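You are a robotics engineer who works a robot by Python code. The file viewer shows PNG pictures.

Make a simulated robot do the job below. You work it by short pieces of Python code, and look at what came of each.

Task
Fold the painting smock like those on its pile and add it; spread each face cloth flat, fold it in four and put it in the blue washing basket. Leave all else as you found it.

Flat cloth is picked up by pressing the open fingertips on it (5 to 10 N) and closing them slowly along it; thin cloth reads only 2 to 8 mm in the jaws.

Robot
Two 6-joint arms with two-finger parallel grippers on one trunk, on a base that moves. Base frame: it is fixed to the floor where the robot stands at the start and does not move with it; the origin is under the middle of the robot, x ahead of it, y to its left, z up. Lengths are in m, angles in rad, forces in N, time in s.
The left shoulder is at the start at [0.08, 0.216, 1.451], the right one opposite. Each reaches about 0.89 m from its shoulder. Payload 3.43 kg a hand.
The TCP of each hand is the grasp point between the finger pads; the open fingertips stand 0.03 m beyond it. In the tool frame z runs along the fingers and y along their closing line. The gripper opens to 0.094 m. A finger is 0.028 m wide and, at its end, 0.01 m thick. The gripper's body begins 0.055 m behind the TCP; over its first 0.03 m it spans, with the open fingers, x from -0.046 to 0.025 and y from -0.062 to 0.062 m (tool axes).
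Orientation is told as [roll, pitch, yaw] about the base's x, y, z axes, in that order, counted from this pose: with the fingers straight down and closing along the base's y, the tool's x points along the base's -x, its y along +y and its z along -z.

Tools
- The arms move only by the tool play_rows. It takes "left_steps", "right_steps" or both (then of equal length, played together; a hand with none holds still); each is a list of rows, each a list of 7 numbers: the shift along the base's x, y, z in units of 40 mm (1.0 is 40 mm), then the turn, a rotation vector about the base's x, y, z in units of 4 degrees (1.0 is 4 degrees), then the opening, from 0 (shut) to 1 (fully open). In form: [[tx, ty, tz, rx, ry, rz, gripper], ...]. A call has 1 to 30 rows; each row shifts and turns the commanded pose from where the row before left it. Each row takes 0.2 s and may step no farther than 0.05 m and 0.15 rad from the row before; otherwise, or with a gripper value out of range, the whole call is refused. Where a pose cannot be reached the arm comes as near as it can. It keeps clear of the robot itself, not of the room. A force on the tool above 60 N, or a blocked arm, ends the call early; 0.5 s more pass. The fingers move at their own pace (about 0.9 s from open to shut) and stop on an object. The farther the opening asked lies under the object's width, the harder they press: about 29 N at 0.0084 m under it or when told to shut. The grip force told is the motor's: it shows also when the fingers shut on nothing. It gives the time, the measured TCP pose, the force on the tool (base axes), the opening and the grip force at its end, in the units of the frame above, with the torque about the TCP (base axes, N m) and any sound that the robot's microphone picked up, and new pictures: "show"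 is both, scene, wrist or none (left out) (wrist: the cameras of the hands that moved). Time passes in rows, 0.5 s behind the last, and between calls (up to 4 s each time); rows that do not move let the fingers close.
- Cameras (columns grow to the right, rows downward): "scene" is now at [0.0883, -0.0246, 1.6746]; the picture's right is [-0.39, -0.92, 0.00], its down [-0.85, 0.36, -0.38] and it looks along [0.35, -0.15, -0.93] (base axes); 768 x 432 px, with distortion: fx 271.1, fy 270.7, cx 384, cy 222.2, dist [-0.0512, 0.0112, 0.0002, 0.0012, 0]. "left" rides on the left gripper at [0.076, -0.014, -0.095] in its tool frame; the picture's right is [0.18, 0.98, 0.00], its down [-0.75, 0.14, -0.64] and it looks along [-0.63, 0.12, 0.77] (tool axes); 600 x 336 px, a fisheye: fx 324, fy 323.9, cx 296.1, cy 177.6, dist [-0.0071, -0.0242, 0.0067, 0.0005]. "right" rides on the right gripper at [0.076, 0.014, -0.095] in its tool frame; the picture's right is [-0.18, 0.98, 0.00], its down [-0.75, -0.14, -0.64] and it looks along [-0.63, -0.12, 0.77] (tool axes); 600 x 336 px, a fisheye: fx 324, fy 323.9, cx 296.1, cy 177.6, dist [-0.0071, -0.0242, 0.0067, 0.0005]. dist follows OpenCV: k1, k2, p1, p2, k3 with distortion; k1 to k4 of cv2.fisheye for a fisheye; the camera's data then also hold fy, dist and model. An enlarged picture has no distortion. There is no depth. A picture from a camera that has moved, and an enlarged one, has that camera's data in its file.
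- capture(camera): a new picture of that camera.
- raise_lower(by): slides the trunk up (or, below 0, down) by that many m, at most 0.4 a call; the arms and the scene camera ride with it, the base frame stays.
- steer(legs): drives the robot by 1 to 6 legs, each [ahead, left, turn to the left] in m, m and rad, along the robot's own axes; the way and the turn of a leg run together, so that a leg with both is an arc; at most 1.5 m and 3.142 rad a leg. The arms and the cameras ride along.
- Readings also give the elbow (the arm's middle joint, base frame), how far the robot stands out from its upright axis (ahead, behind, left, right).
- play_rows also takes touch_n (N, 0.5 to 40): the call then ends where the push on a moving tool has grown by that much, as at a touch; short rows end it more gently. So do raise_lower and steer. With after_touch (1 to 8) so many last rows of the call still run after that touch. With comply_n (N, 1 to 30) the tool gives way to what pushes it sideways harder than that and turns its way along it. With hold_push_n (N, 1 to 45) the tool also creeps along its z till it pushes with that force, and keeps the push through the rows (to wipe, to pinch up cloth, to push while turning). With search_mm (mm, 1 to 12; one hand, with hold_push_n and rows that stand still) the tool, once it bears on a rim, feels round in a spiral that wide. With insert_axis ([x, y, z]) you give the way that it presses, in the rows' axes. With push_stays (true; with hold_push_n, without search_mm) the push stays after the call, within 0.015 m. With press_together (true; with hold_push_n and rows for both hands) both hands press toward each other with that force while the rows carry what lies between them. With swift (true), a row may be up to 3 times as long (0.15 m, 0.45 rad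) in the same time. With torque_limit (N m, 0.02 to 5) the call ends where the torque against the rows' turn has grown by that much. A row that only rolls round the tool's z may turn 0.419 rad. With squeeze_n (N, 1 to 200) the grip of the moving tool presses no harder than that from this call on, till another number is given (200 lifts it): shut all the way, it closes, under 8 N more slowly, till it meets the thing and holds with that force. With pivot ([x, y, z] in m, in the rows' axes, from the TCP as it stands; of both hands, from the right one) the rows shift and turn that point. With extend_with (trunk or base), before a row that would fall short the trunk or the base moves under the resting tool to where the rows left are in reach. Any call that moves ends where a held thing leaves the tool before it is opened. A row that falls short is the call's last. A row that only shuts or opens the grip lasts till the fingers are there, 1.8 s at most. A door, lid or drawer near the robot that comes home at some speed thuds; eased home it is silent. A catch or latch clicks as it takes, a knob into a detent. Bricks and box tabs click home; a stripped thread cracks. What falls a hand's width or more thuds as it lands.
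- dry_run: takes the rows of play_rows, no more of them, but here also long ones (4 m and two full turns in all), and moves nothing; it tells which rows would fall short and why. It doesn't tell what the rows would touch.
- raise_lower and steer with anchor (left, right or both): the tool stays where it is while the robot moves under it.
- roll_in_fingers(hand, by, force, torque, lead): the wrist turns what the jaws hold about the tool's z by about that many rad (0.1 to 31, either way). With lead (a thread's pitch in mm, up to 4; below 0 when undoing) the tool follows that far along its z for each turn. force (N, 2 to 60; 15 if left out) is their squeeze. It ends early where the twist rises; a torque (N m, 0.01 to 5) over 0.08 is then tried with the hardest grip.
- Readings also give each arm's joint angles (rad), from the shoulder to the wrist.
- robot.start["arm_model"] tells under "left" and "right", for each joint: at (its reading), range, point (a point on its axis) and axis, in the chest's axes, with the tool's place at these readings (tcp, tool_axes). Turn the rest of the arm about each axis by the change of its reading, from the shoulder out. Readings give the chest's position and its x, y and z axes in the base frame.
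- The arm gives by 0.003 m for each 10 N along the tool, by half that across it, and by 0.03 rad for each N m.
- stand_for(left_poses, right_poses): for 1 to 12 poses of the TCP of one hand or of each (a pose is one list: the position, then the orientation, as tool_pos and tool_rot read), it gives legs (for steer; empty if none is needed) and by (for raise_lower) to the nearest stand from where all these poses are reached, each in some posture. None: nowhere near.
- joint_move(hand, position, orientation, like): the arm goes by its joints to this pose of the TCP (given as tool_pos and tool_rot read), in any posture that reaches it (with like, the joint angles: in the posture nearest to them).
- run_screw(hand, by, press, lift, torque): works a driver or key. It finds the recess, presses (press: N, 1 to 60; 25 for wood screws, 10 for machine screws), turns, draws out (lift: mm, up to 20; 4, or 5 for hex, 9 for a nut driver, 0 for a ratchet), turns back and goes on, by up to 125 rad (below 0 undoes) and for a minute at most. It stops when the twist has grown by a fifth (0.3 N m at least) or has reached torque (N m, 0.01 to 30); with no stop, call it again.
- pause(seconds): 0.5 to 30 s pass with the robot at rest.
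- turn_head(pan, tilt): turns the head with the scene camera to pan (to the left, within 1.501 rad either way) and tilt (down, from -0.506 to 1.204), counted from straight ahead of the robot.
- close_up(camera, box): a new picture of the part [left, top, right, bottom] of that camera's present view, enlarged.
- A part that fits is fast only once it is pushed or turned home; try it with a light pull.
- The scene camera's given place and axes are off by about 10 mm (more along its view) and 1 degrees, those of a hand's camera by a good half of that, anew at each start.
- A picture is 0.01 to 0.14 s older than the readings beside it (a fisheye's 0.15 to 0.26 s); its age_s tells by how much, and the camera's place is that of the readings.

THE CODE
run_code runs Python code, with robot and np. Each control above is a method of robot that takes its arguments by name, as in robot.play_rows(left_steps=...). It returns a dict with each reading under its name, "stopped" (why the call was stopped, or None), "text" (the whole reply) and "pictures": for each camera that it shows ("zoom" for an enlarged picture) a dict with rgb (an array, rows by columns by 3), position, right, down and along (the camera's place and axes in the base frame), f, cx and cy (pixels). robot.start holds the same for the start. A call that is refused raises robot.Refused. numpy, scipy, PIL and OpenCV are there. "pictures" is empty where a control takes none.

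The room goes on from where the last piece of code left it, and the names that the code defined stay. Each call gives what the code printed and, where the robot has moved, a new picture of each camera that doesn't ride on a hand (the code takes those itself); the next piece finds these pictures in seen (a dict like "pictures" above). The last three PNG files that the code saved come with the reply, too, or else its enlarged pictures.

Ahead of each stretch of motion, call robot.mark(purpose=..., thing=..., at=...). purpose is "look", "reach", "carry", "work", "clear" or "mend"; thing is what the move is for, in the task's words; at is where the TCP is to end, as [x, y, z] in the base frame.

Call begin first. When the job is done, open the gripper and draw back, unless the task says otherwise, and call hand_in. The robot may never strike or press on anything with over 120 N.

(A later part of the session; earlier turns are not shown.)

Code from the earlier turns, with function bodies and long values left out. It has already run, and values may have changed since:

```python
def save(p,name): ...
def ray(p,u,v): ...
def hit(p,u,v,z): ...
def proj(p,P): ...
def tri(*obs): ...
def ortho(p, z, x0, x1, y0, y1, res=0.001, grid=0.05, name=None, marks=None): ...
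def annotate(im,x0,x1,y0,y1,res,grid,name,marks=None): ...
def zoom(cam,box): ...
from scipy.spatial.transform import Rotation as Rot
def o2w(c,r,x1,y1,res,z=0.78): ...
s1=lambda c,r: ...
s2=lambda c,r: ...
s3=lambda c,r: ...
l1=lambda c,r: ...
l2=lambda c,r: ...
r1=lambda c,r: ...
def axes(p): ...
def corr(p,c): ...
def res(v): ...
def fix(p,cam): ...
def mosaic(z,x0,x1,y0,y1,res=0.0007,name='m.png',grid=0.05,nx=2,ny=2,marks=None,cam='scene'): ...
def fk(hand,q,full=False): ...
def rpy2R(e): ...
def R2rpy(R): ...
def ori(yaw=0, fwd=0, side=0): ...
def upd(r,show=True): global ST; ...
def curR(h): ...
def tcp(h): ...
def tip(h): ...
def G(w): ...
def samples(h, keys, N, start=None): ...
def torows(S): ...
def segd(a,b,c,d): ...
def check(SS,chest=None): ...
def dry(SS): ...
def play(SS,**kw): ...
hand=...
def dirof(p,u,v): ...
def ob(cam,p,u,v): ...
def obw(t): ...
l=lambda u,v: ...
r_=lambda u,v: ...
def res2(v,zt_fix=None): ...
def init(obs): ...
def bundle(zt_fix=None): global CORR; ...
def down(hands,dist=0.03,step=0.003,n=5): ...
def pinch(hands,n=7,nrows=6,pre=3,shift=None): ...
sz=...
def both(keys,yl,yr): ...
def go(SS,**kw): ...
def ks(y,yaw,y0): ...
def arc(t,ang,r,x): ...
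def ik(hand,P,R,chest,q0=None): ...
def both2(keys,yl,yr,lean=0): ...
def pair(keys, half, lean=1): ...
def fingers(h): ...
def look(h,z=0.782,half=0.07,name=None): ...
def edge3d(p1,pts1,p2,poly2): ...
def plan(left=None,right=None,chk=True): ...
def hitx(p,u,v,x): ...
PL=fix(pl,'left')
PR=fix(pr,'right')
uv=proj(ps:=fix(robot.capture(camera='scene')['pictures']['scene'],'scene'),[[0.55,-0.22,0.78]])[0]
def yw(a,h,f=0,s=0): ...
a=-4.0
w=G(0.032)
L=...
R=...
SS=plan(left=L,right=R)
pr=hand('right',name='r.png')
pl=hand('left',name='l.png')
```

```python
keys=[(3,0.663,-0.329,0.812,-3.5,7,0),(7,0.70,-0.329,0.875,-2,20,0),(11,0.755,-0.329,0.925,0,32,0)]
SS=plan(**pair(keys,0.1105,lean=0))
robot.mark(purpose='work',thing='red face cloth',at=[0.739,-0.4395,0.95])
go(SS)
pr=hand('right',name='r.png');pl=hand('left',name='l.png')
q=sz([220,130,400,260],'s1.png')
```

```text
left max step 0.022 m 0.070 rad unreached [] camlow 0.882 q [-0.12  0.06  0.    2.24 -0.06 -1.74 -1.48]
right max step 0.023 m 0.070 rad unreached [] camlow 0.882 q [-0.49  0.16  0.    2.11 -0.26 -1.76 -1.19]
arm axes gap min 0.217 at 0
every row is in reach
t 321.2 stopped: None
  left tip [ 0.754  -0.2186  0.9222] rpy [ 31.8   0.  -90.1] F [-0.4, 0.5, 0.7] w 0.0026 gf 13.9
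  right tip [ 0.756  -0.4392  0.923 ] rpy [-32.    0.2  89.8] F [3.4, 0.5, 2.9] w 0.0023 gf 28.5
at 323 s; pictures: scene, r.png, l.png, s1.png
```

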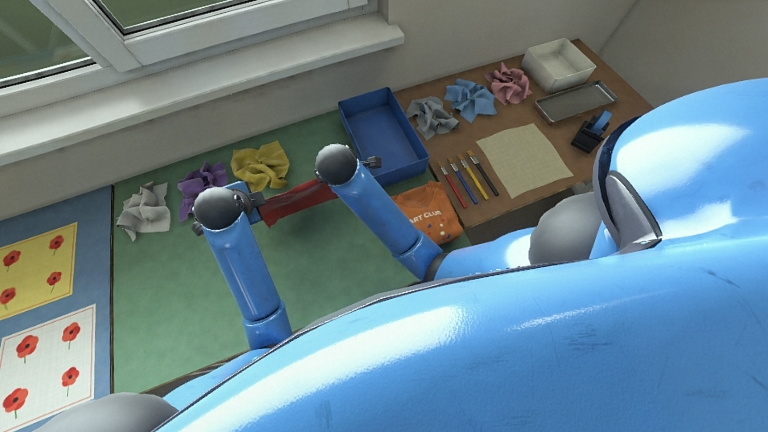

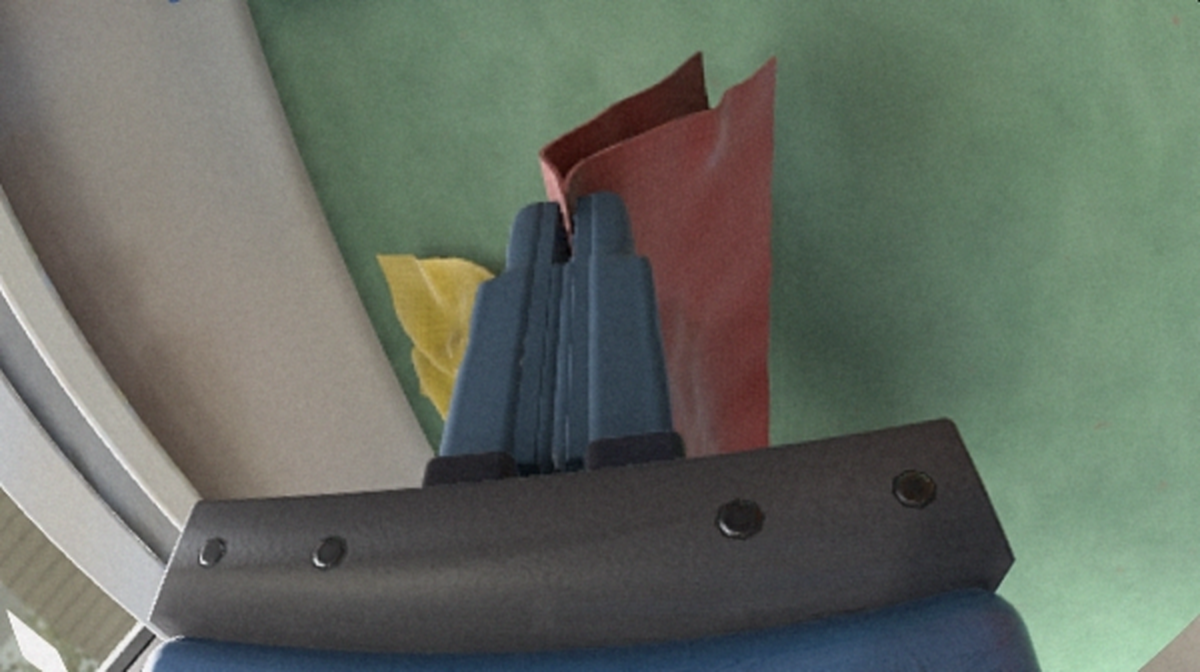

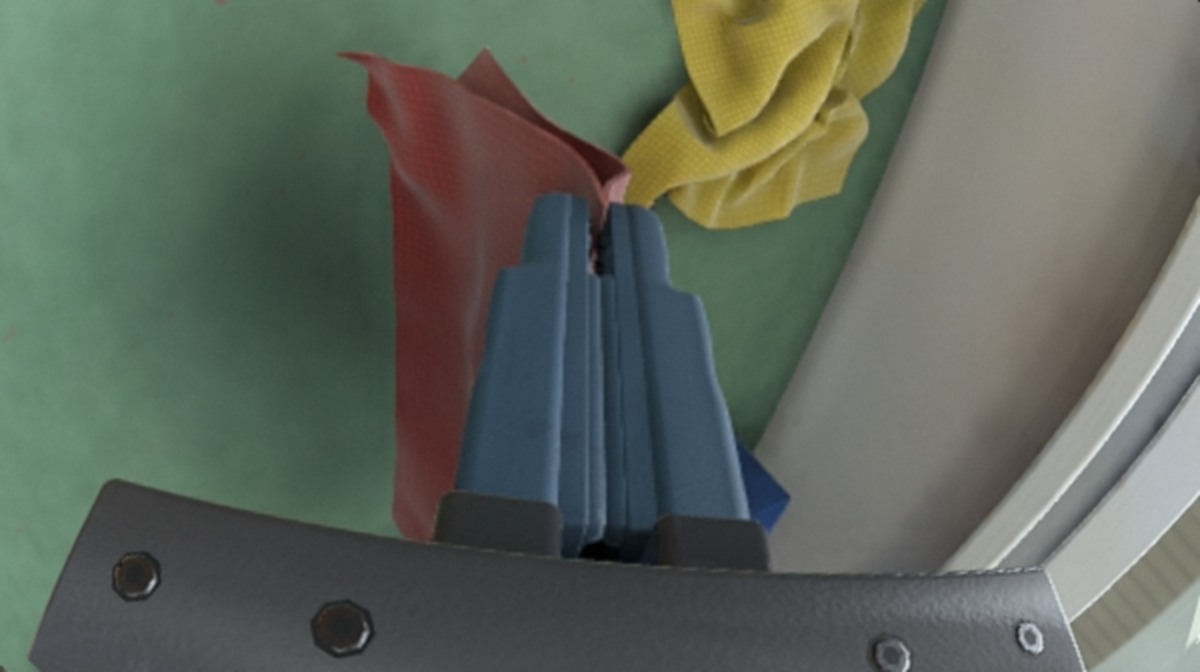

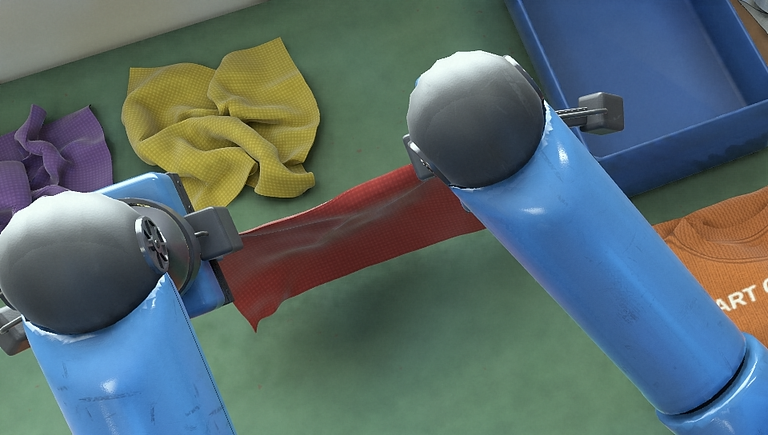

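```python
keys=[(3,0.735,-0.329,0.900,0,36,0),(7,0.675,-0.329,0.838,0,42,0),(10,0.628,-0.329,0.801,0,42,0),(13,0.598,-0.329,0.7925,0,40,0)]
SS=plan(**pair(keys,0.1115,lean=0))
robot.mark(purpose='work',thing='red face cloth',at=[0.579,-0.4405,0.815])
go(SS)
pr=hand('right',name='r.png');pl=hand('left',name='l.png')
im,zz=mosaic(0.783,0.52,0.82,-0.50,-0.16,0.0004,'m.png',grid=0.02)
```

```text
left max step 0.025 m 0.034 rad unreached [] camlow 0.863 q [-0.28 -0.62  0.    2.27 -0.21 -0.98 -1.24]
right max step 0.025 m 0.034 rad unreached [] camlow 0.863 q [-0.9  -0.39  0.    2.14 -0.55 -1.32 -0.64]
arm axes gap min 0.219 at 0
every row is in reach
t 326.2 stopped: None
  left tip [ 0.5985 -0.2171  0.7917] rpy [ 40.1   0.1 -90.1] F [1.0, -1.6, 3.4] w 0.0026 gf 12.9
  right tip [ 0.597  -0.4405  0.7919] rpy [-39.8  -0.5  90.1] F [2.6, 0.6, 2.2] w 0.0023 gf 29.1
at 326 s; pictures: scene, r.png, l.png, m.png
```

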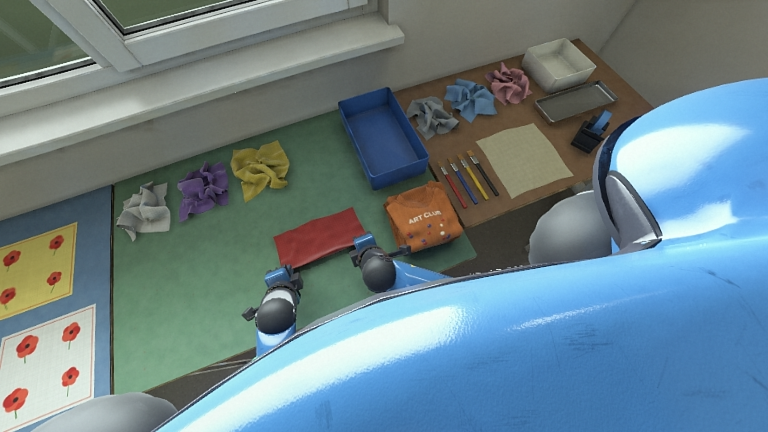

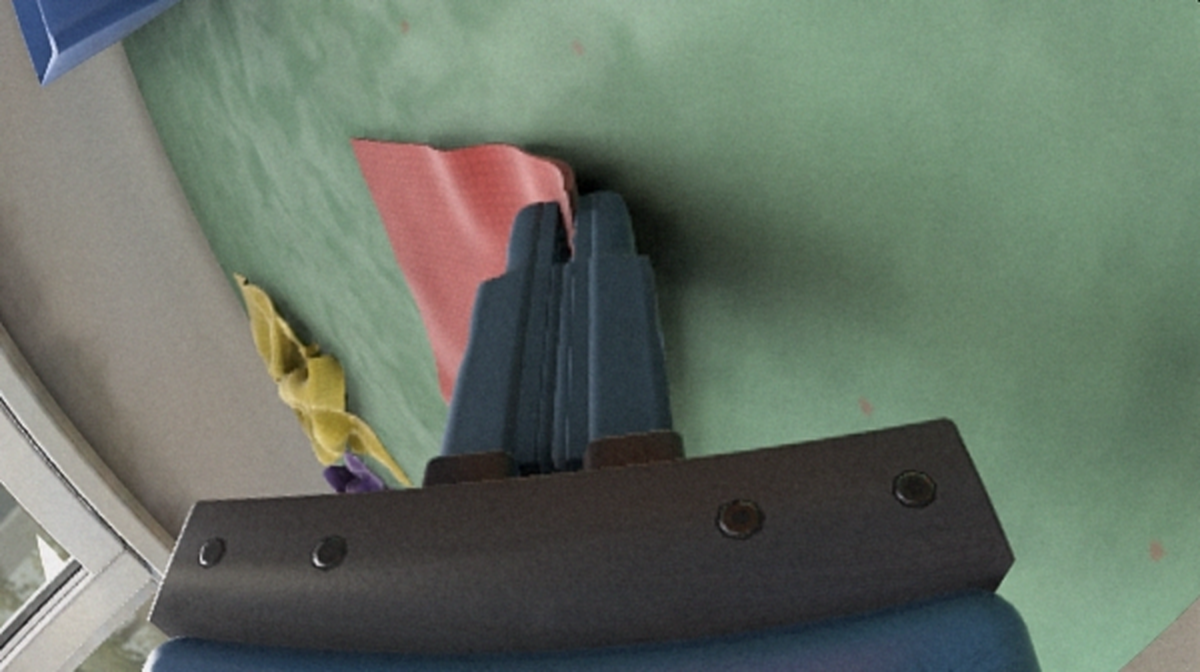

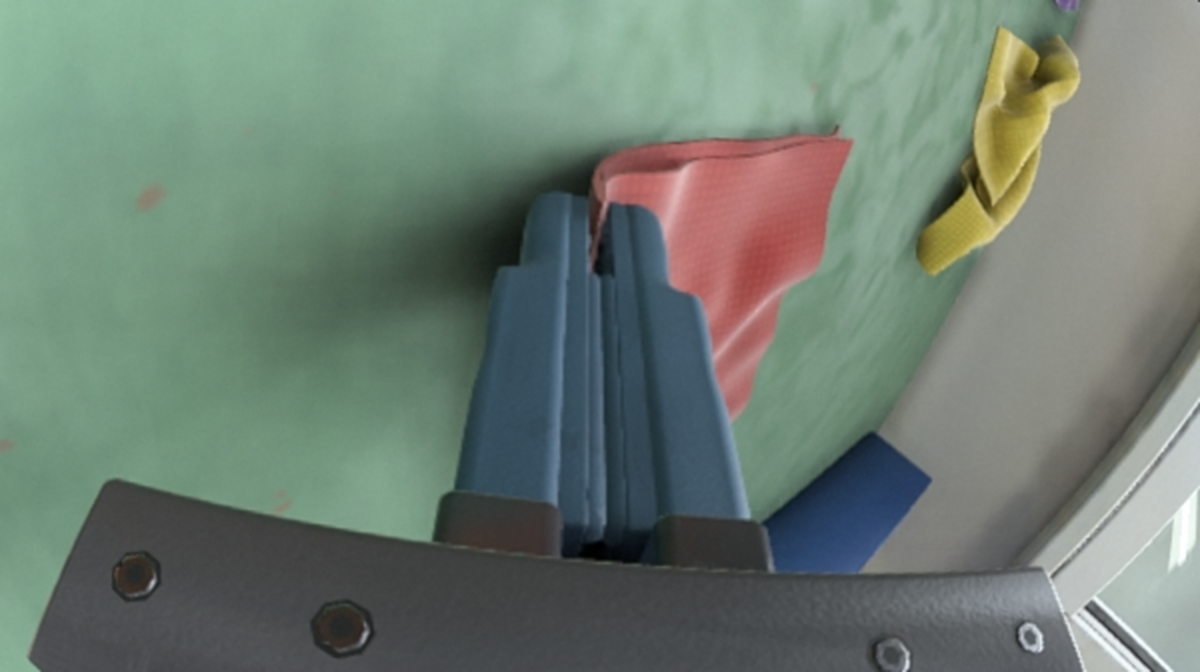

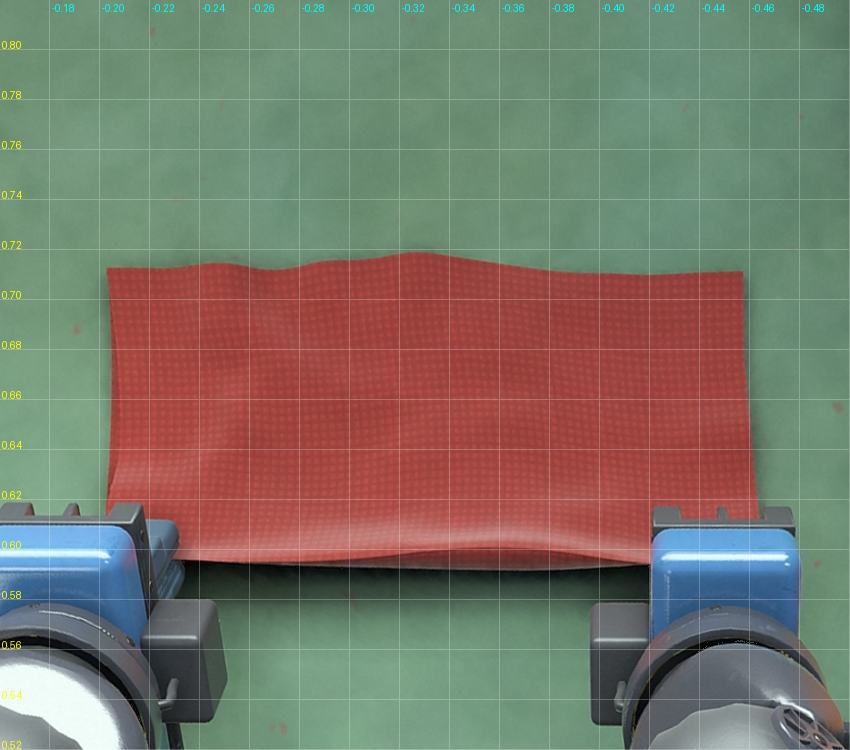

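```python
imy,zzy=mosaic(0.783,0.82,1.12,-0.36,-0.08,0.0004,'y.png',grid=0.02)
w=G(0.03);w2=G(0.044)
L=[(3,[0.590,-0.217,0.796],ori(-90,32),w),(5,[0.572,-0.213,0.803],ori(-90,29),w),(10,[0.575,-0.16,0.83],ori(-90,22),G(0.032)),(13,[0.585,-0.135,0.835],ori(-90,20),G(0.032))]
R=[(3,[0.589,-0.4405,0.796],ori(90,32),w),(5,[0.571,-0.440,0.803],ori(90,29),w),(9,[0.575,-0.415,0.826],ori(66,19),w),(14,[0.622,-0.36,0.822],ori(28,9),w2),(19,[0.648,-0.333,0.803],ori(0,3),w2)]
SS=plan(left=L,right=R)
r=dry(SS)
```

```text
left max step 0.014 m 0.061 rad unreached [] camlow 0.862 q [ 0.23 -0.4   0.    2.41  0.08 -1.67 -1.78]
right max step 0.018 m 0.147 rad unreached [] camlow 0.862 q [-0.71  0.22  0.    1.72 -0.04 -1.9   0.7 ]
arm axes gap min 0.216 at 19
every row is in reach
at 326 s; pictures: scene, y.png
```

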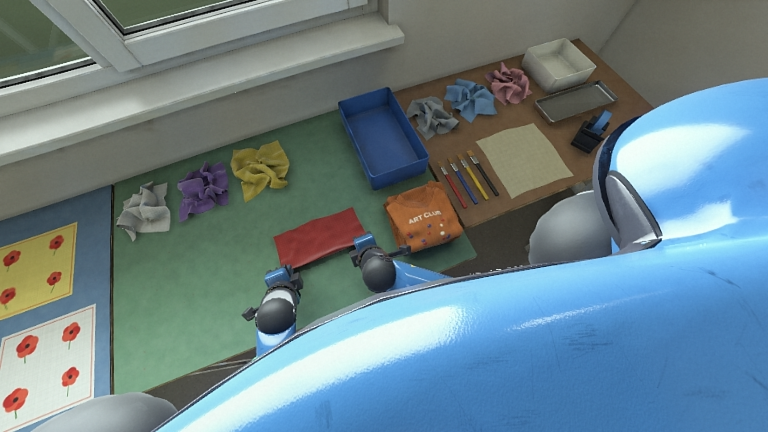

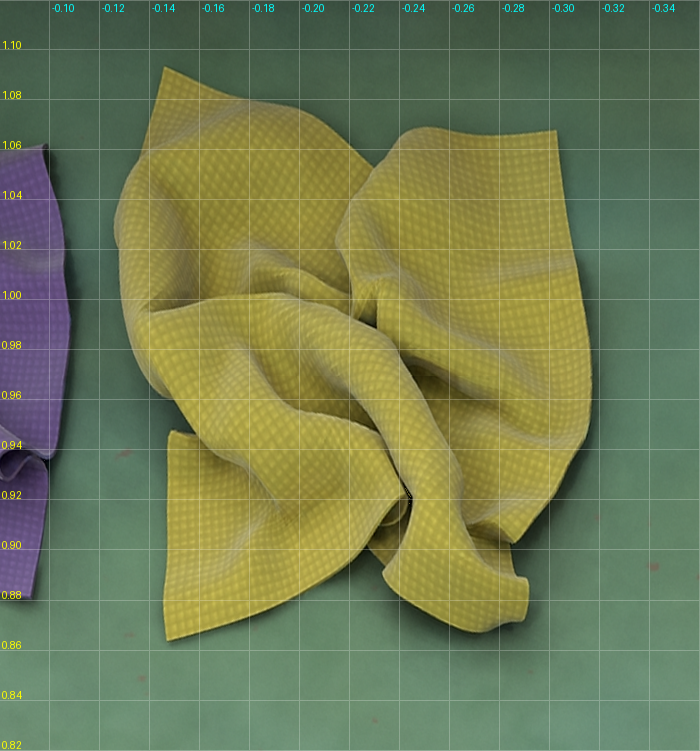

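```python
robot.mark(purpose='reach',thing='red face cloth',at=[0.647,-0.333,0.833])
play(SS)
pr=hand('right',name='r.png');pl=hand('left',name='l.png')
PR=fix(pr,'right')
ortho(PR,0.784,0.54,0.76,-0.49,-0.17,0.0004,0.02,'or.png',marks=fingers('right'))
```

```text
t 330.2 stopped: None
  left tip [ 0.5853 -0.1356  0.8348] rpy [ 19.9  -0.1 -89.9] F [0.7, 1.0, 1.8] w 0.0325 gf 0.1
  right tip [ 0.6484 -0.3331  0.8032] rpy [ 0.  -2.8  0. ] F [0.8, 1.1, 1.2] w 0.0442 gf 0.1
at 330 s; pictures: scene, r.png, l.png, or.png
```

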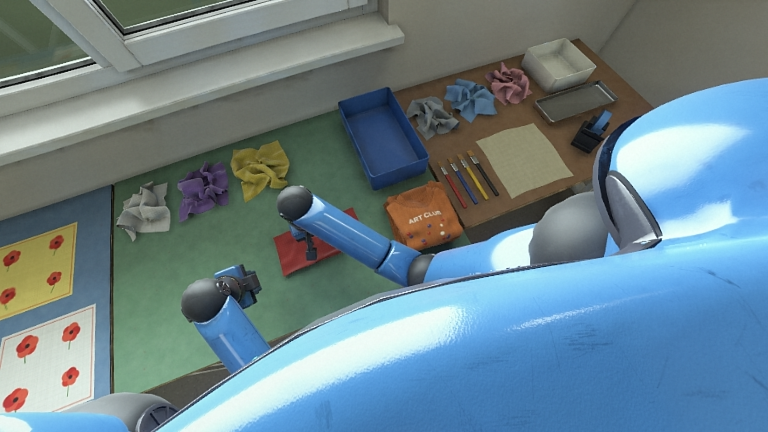

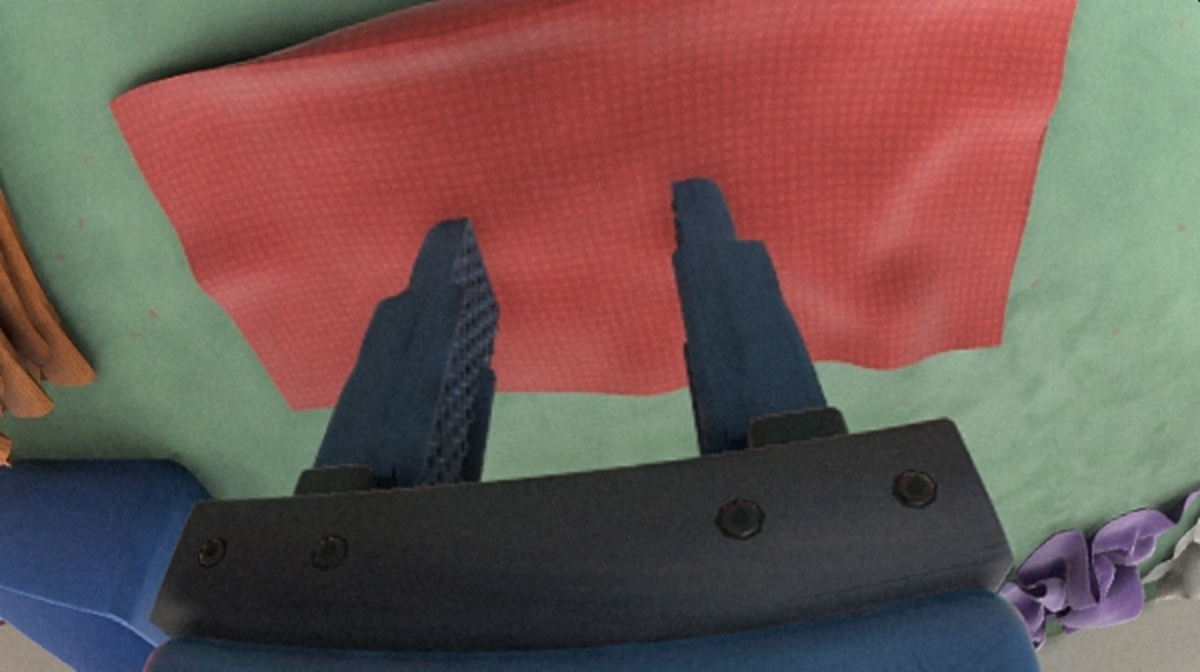

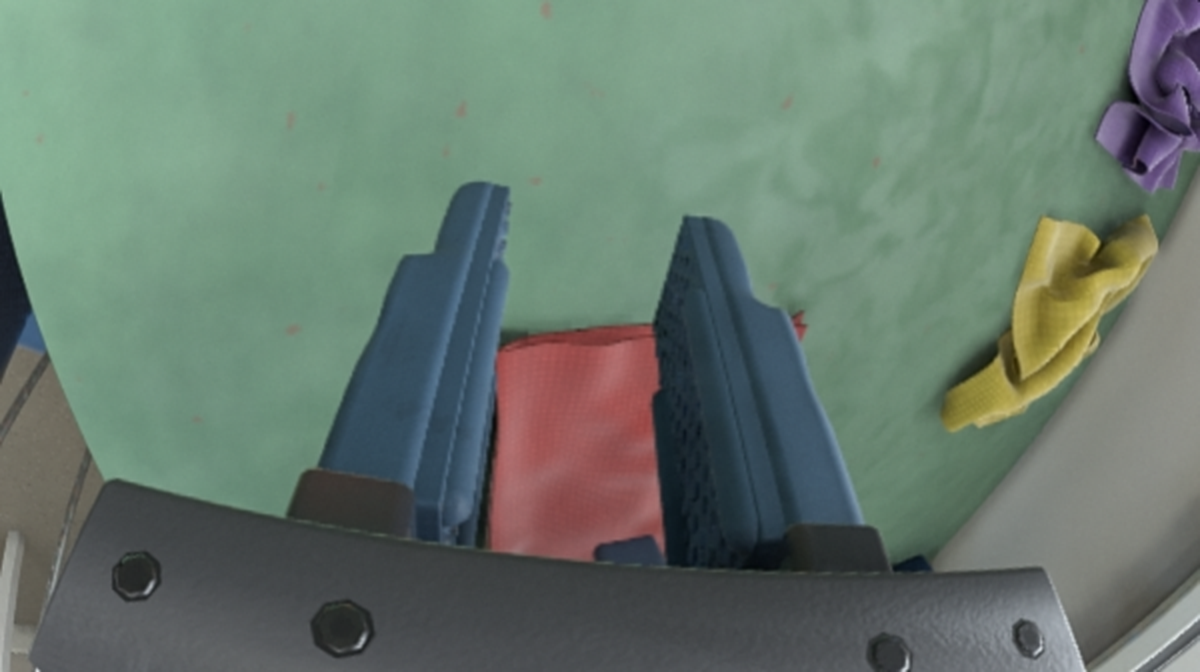

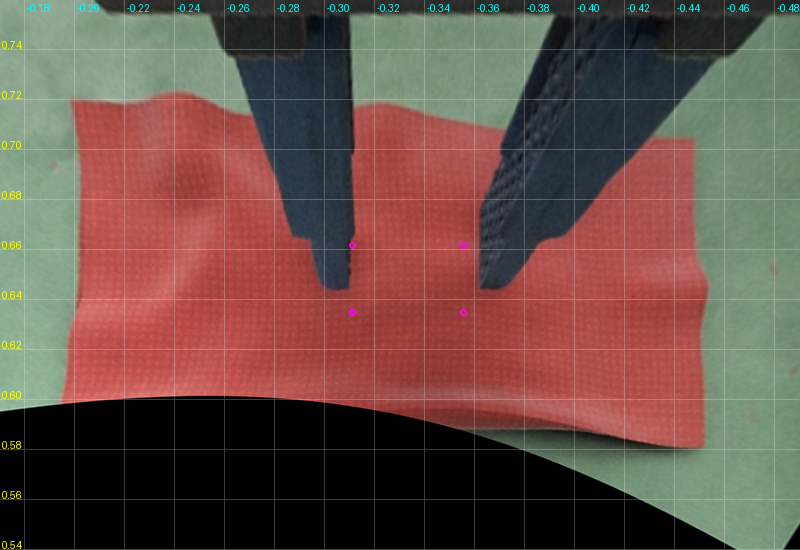

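```python
im,zz=mosaic(0.784,0.52,0.82,-0.50,-0.16,0.0004,'m.png',grid=0.02)
PL=fix(pl,'left');ortho(PL,0.784,0.54,0.76,-0.40,-0.17,0.0004,0.02,'ol.png')
print(PR['position'],PL['position'])
```

```text
[ 0.56757323 -0.31704965  0.92656889] [ 0.5358216  -0.06797026  0.93663233]
at 330 s; pictures: m.png, ol.png
```

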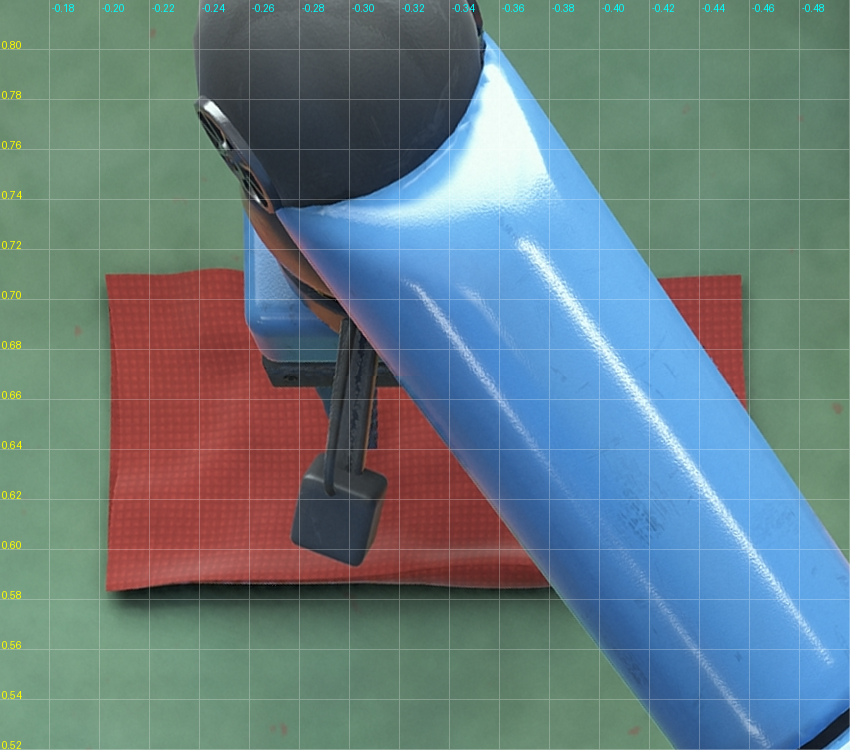

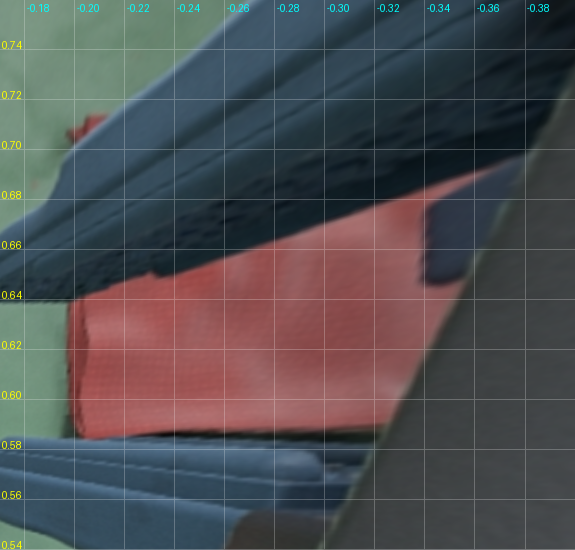

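```python
SS=plan(right=[(3,[0.647,-0.3297,0.7865],ori(0,0),w2)])
robot.mark(purpose='reach',thing='red face cloth',at=[0.647,-0.33,0.812])
go(SS)
r=pinch(['right'],n=8,nrows=5,pre=2)
pr=hand('right',name='r.png');pl=hand('left',name='l.png')
im,zz=mosaic(0.784,0.52,0.82,-0.50,-0.16,0.0004,'m.png',grid=0.02)
```

```text
left max step 0.000 m 0.000 rad unreached [] camlow 0.927 q [ 0.23 -0.4   0.    2.41  0.08 -1.68 -1.77]
right max step 0.008 m 0.024 rad unreached [] camlow 0.886 q [-0.7   0.24  0.    1.64  0.   -1.89  0.7 ]
arm axes gap min 0.214 at 3
every row is in reach
t 331.2 stopped: None
  left tip [ 0.5852 -0.1356  0.8349] rpy [ 19.9  -0.1 -89.9] F [0.7, 1.1, 1.8] w 0.0325 gf 0.1
  right tip [ 0.6468 -0.3295  0.7869] rpy [-0.1 -0.2 -0.1] F [1.8, 1.7, 1.7] w 0.0442 gf 0.1
t 338.5 stopped: None
  left tip [ 0.5846 -0.1355  0.8356] rpy [ 19.9  -0.1 -89.9] F [0.6, 0.6, 0.9] w 0.0325 gf 0.1
  right tip [ 0.6473 -0.3296  0.7823] rpy [ 0.3  0.  -0.1] F [0.3, 1.8, 7.8] w 0.0023 gf 15.0
at 339 s; pictures: scene, r.png, l.png, m.png
```

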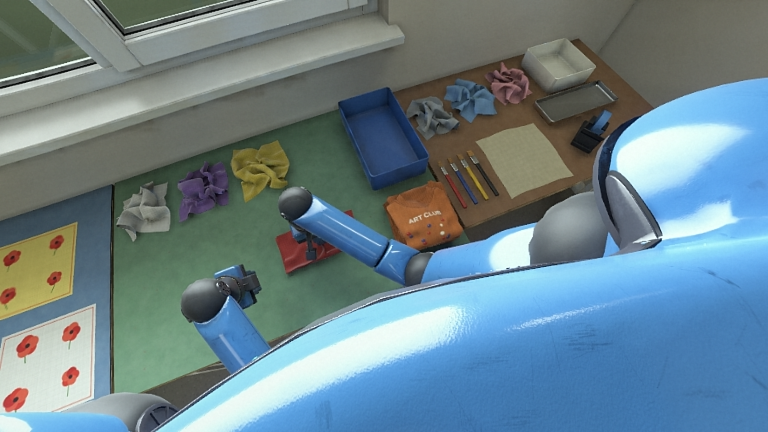

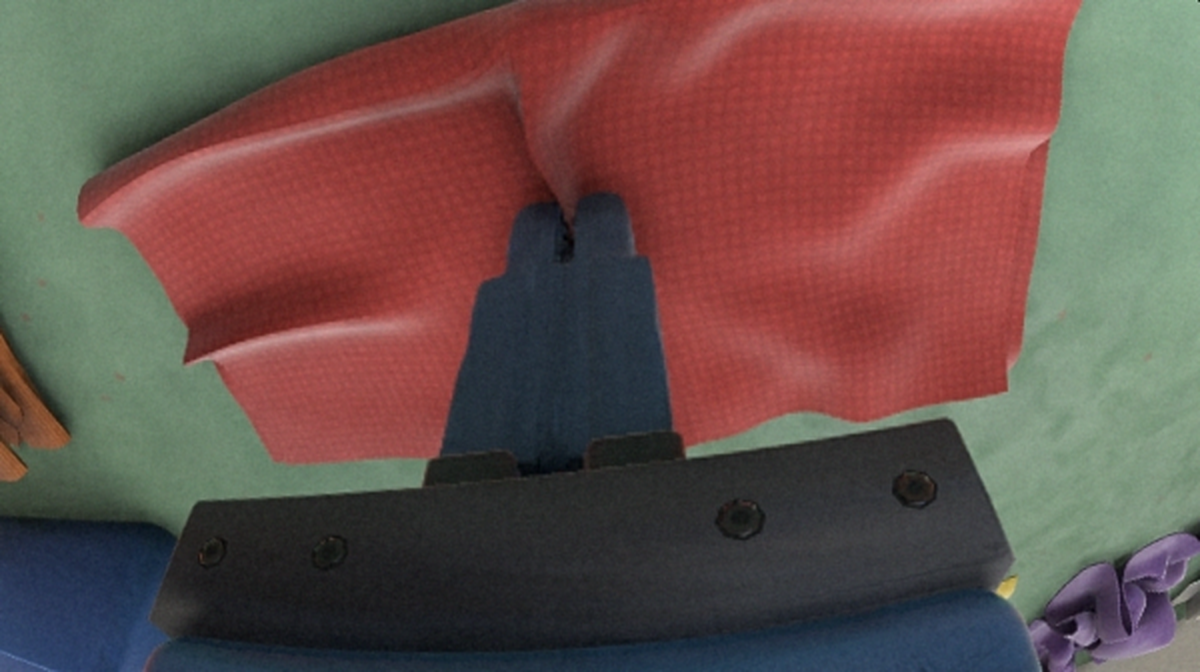

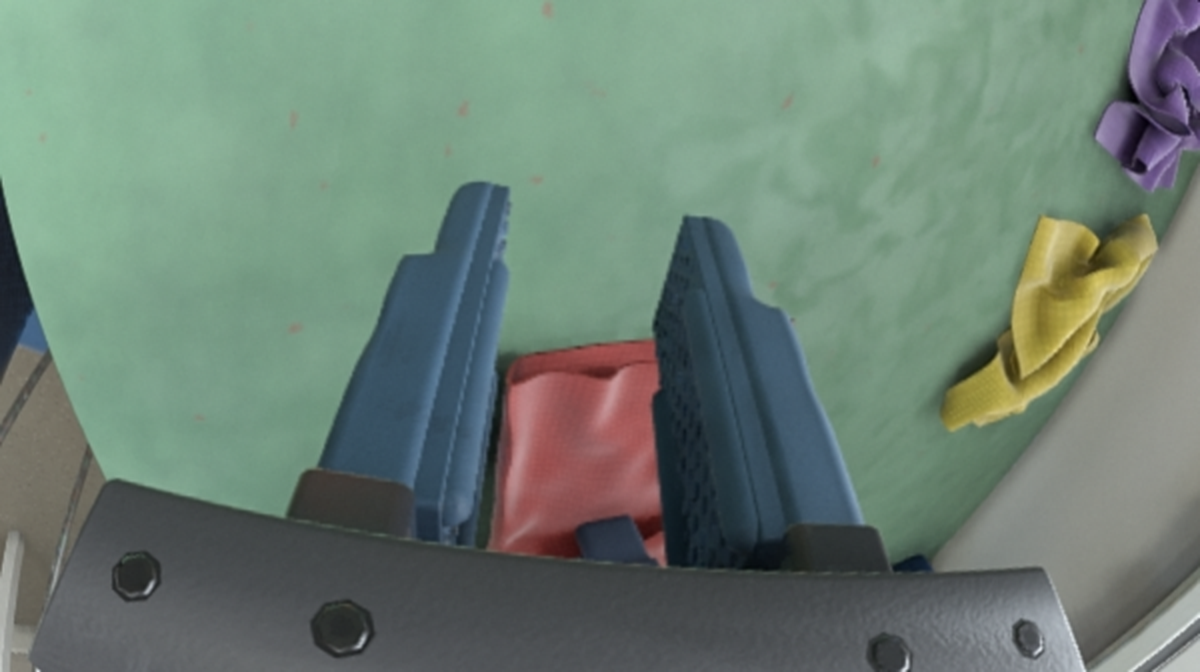

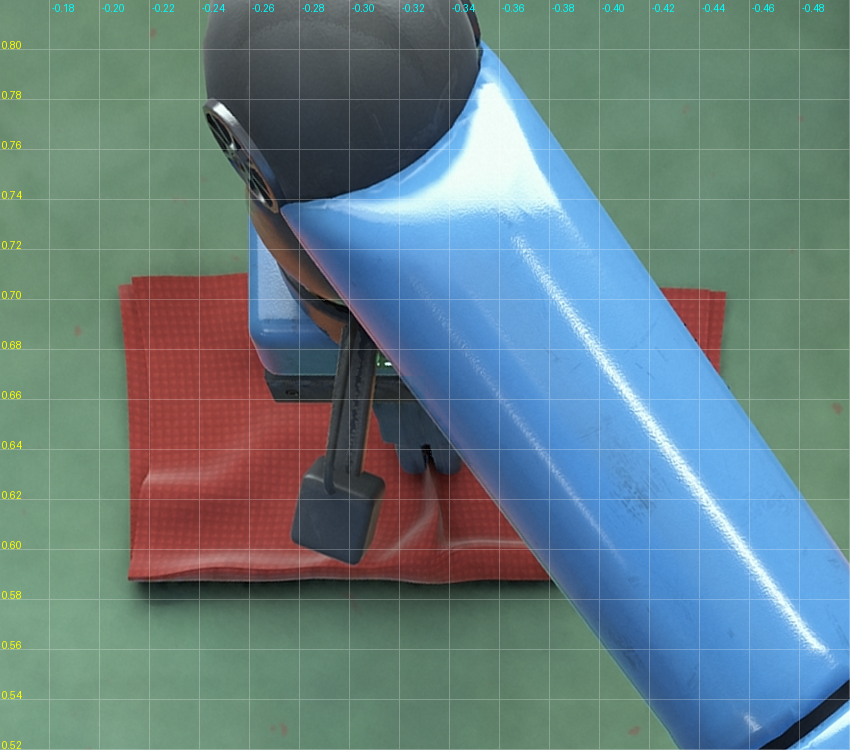

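```python
SS=plan(right=[(4,[0.648,-0.3297,0.808],ori(0,4),0)])
robot.mark(purpose='work',thing='red face cloth',at=[0.646,-0.33,0.838])
go(SS)
pr=hand('right',name='r.png');pl=hand('left',name='l.png')
im,zz=mosaic(0.784,0.52,0.82,-0.50,-0.16,0.0004,'m.png',grid=0.02)
```

```text
left max step 0.000 m 0.000 rad unreached [] camlow 0.928 q [ 0.23 -0.39  0.    2.41  0.08 -1.68 -1.77]
right max step 0.009 m 0.024 rad unreached [] camlow 0.882 q [-0.72  0.23  0.    1.73 -0.05 -1.91  0.7 ]
arm axes gap min 0.212 at 4
every row is in reach
t 340.4 stopped: None
  left tip [ 0.5849 -0.1355  0.8355] rpy [ 19.9  -0.1 -89.9] F [0.8, 0.6, 0.4] w 0.0325 gf 0.0
  right tip [ 0.6473 -0.3305  0.8041] rpy [-0.5 -4.   0.5] F [1.8, 1.7, 1.2] w 0.0023 gf 15.1
at 340 s; pictures: scene, r.png, l.png, m.png
```

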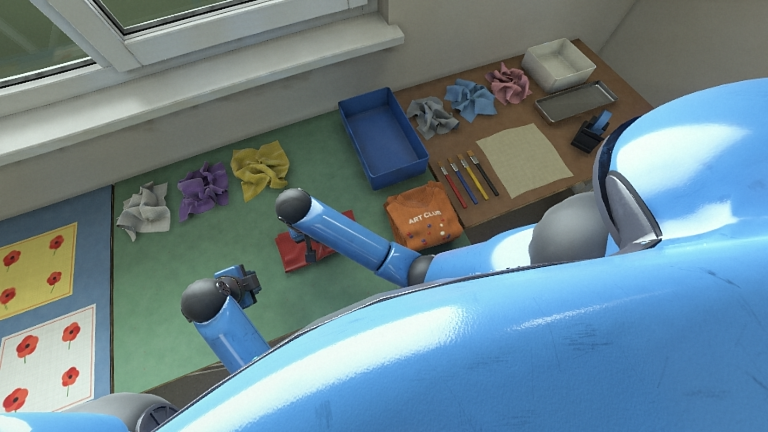

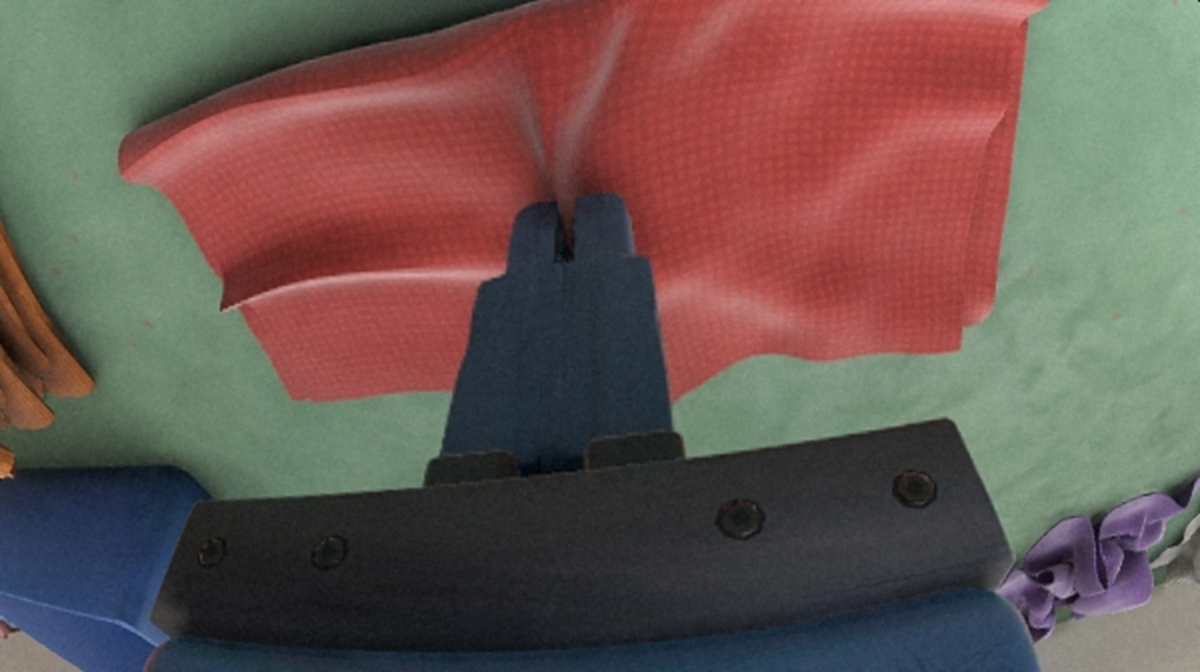

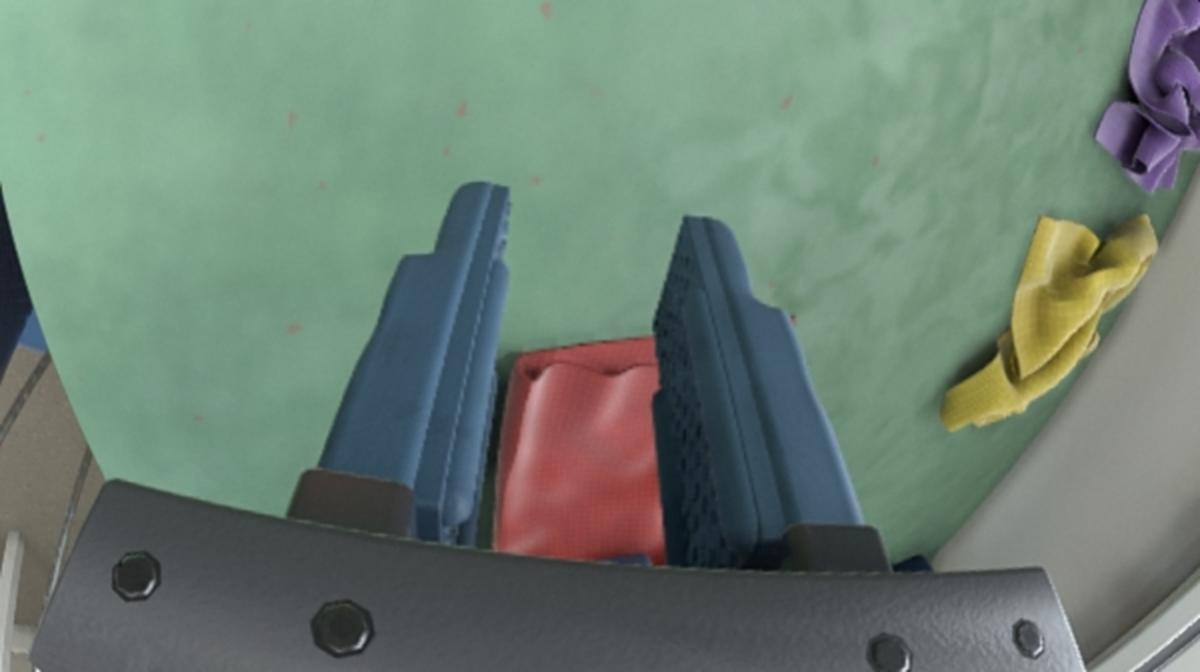

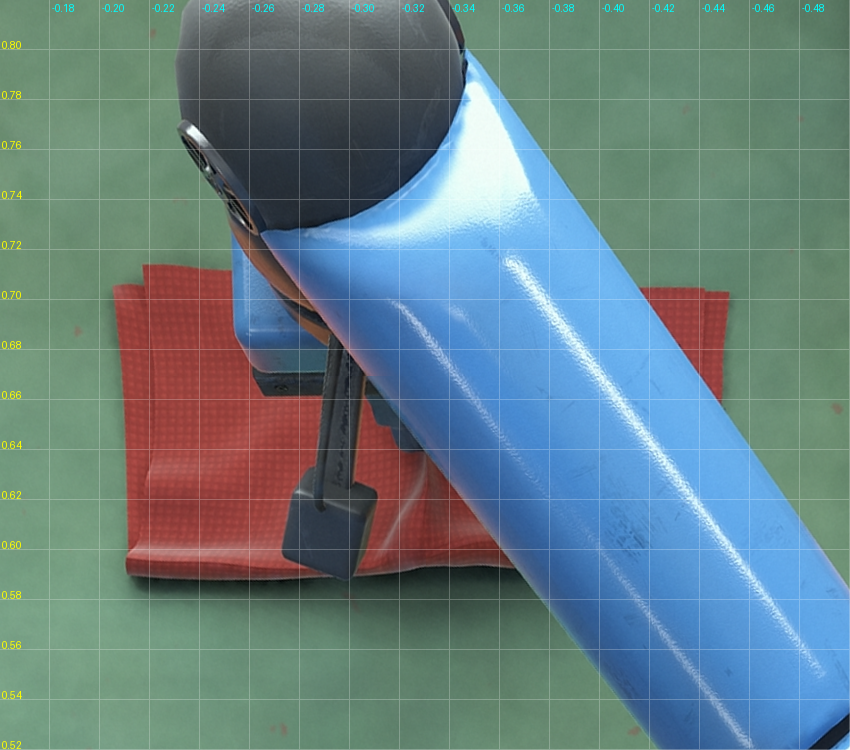

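```python
robot.mark(purpose='mend',thing='red face cloth',at=[0.647,-0.33,0.818])
SS=plan(right=[(3,[0.647,-0.3297,0.7845],ori(0,0),0),(4,[0.647,-0.3297,0.7822],ori(0,0),G(0.004)),(8,[0.647,-0.3297,0.7818],ori(0,0),G(0.046)),(9,[0.647,-0.3297,0.7818],ori(0,0),G(0.048)),(11,[0.647,-0.3297,0.788],ori(0,0),G(0.066)),(12,[0.647,-0.3297,0.788],ori(0,0),G(0.08))])
go(SS)
pr=hand('right',name='r.png');pl=hand('left',name='l.png')
im,zz=mosaic(0.784,0.52,0.82,-0.50,-0.16,0.0004,'m.png',grid=0.02)
```

```text
left max step 0.000 m 0.000 rad unreached [] camlow 0.928 q [ 0.23 -0.4   0.    2.41  0.08 -1.68 -1.77]
right max step 0.009 m 0.034 rad unreached [] camlow 0.882 q [-0.7   0.24  0.    1.65  0.   -1.89  0.7 ]
arm axes gap min 0.211 at 0
every row is in reach
t 343.3 stopped: None
  left tip [ 0.585  -0.1355  0.8355] rpy [ 19.9  -0.1 -89.9] F [0.7, 0.6, 0.4] w 0.0325 gf 0.0
  right tip [ 0.6474 -0.3303  0.7874] rpy [ 0.2  0.2 -0.4] F [1.5, 0.6, -1.2] w 0.0798 gf 0.0
at 343 s; pictures: scene, r.png, l.png, m.png
```

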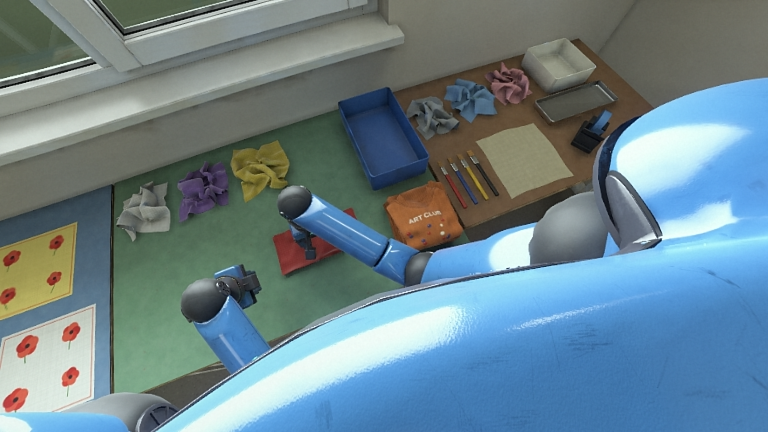

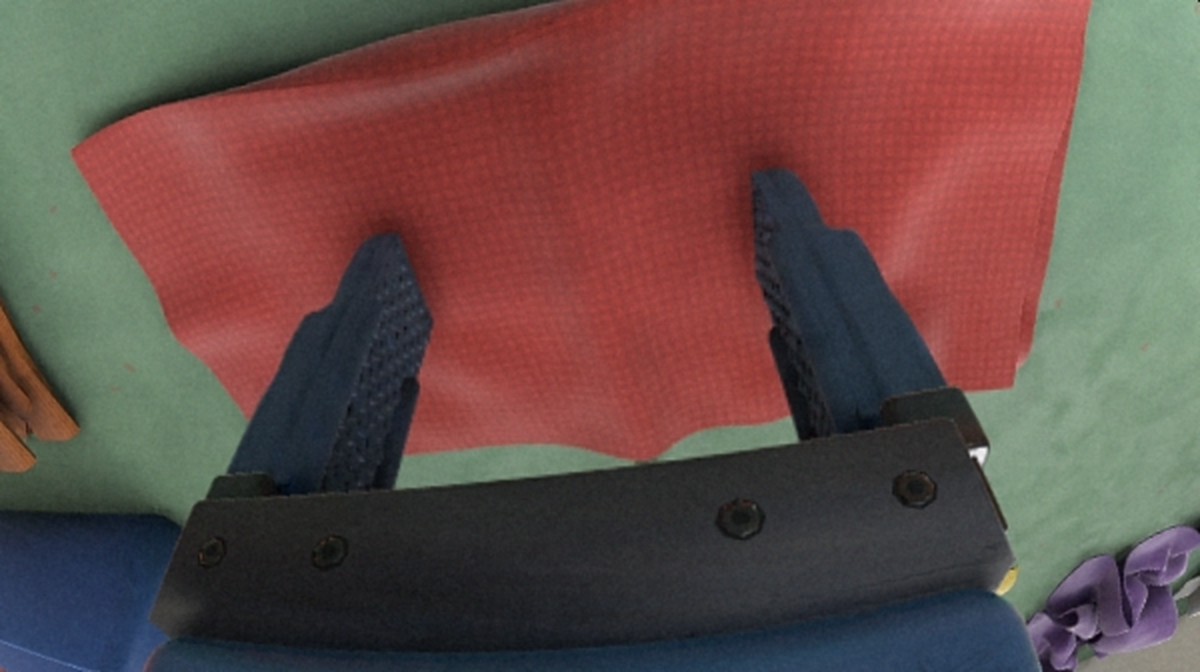

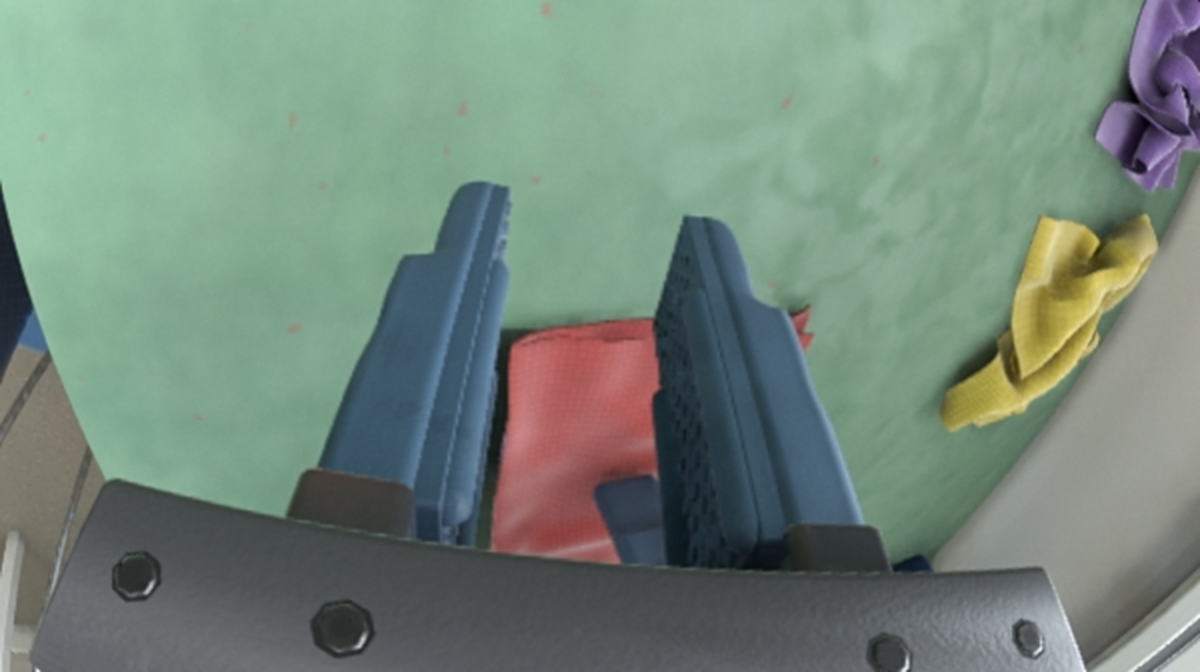

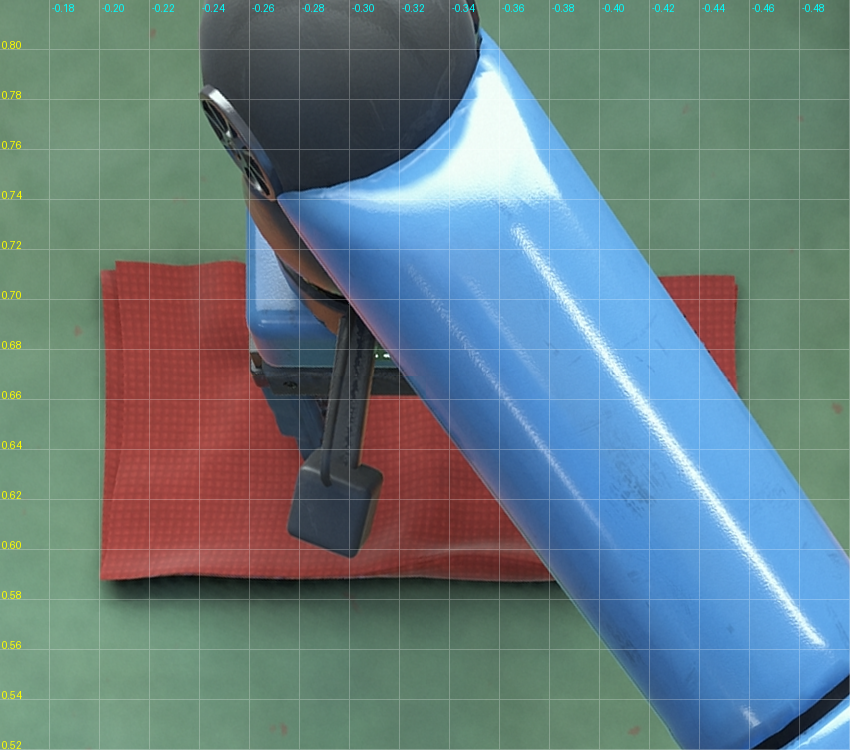

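```python
robot.mark(purpose='reach',thing='red face cloth',at=[0.647,-0.328,0.812])
SS=plan(right=[(1,[0.648,-0.328,0.785],ori(0,0),G(0.08))],chk=False);play(SS)
r=pinch(['right'],n=9,nrows=9,pre=2)
pr=hand('right',name='r.png');pl=hand('left',name='l.png')
im,zz=mosaic(0.784,0.52,0.82,-0.50,-0.16,0.0004,'m.png',grid=0.02)
```

```text
t 343.9 stopped: None
  left tip [ 0.585  -0.1354  0.8354] rpy [ 19.9  -0.1 -89.9] F [0.8, 0.6, 0.4] w 0.0325 gf 0.1
  right tip [ 0.6478 -0.3275  0.7853] rpy [ 0.  -0.3  0.1] F [2.3, 1.0, 0.5] w 0.0798 gf 0.1
t 349.1 stopped: None
  left tip [ 0.5846 -0.1356  0.8357] rpy [ 19.9  -0.1 -89.9] F [0.9, 0.8, 0.6] w 0.0325 gf 0.0
  right tip [ 0.6483 -0.3273  0.7824] rpy [-0.3 -0.3  0.2] F [1.6, 1.5, 8.8] w 0.0065 gf 28.3
at 349 s; pictures: scene, r.png, l.png, m.png
```

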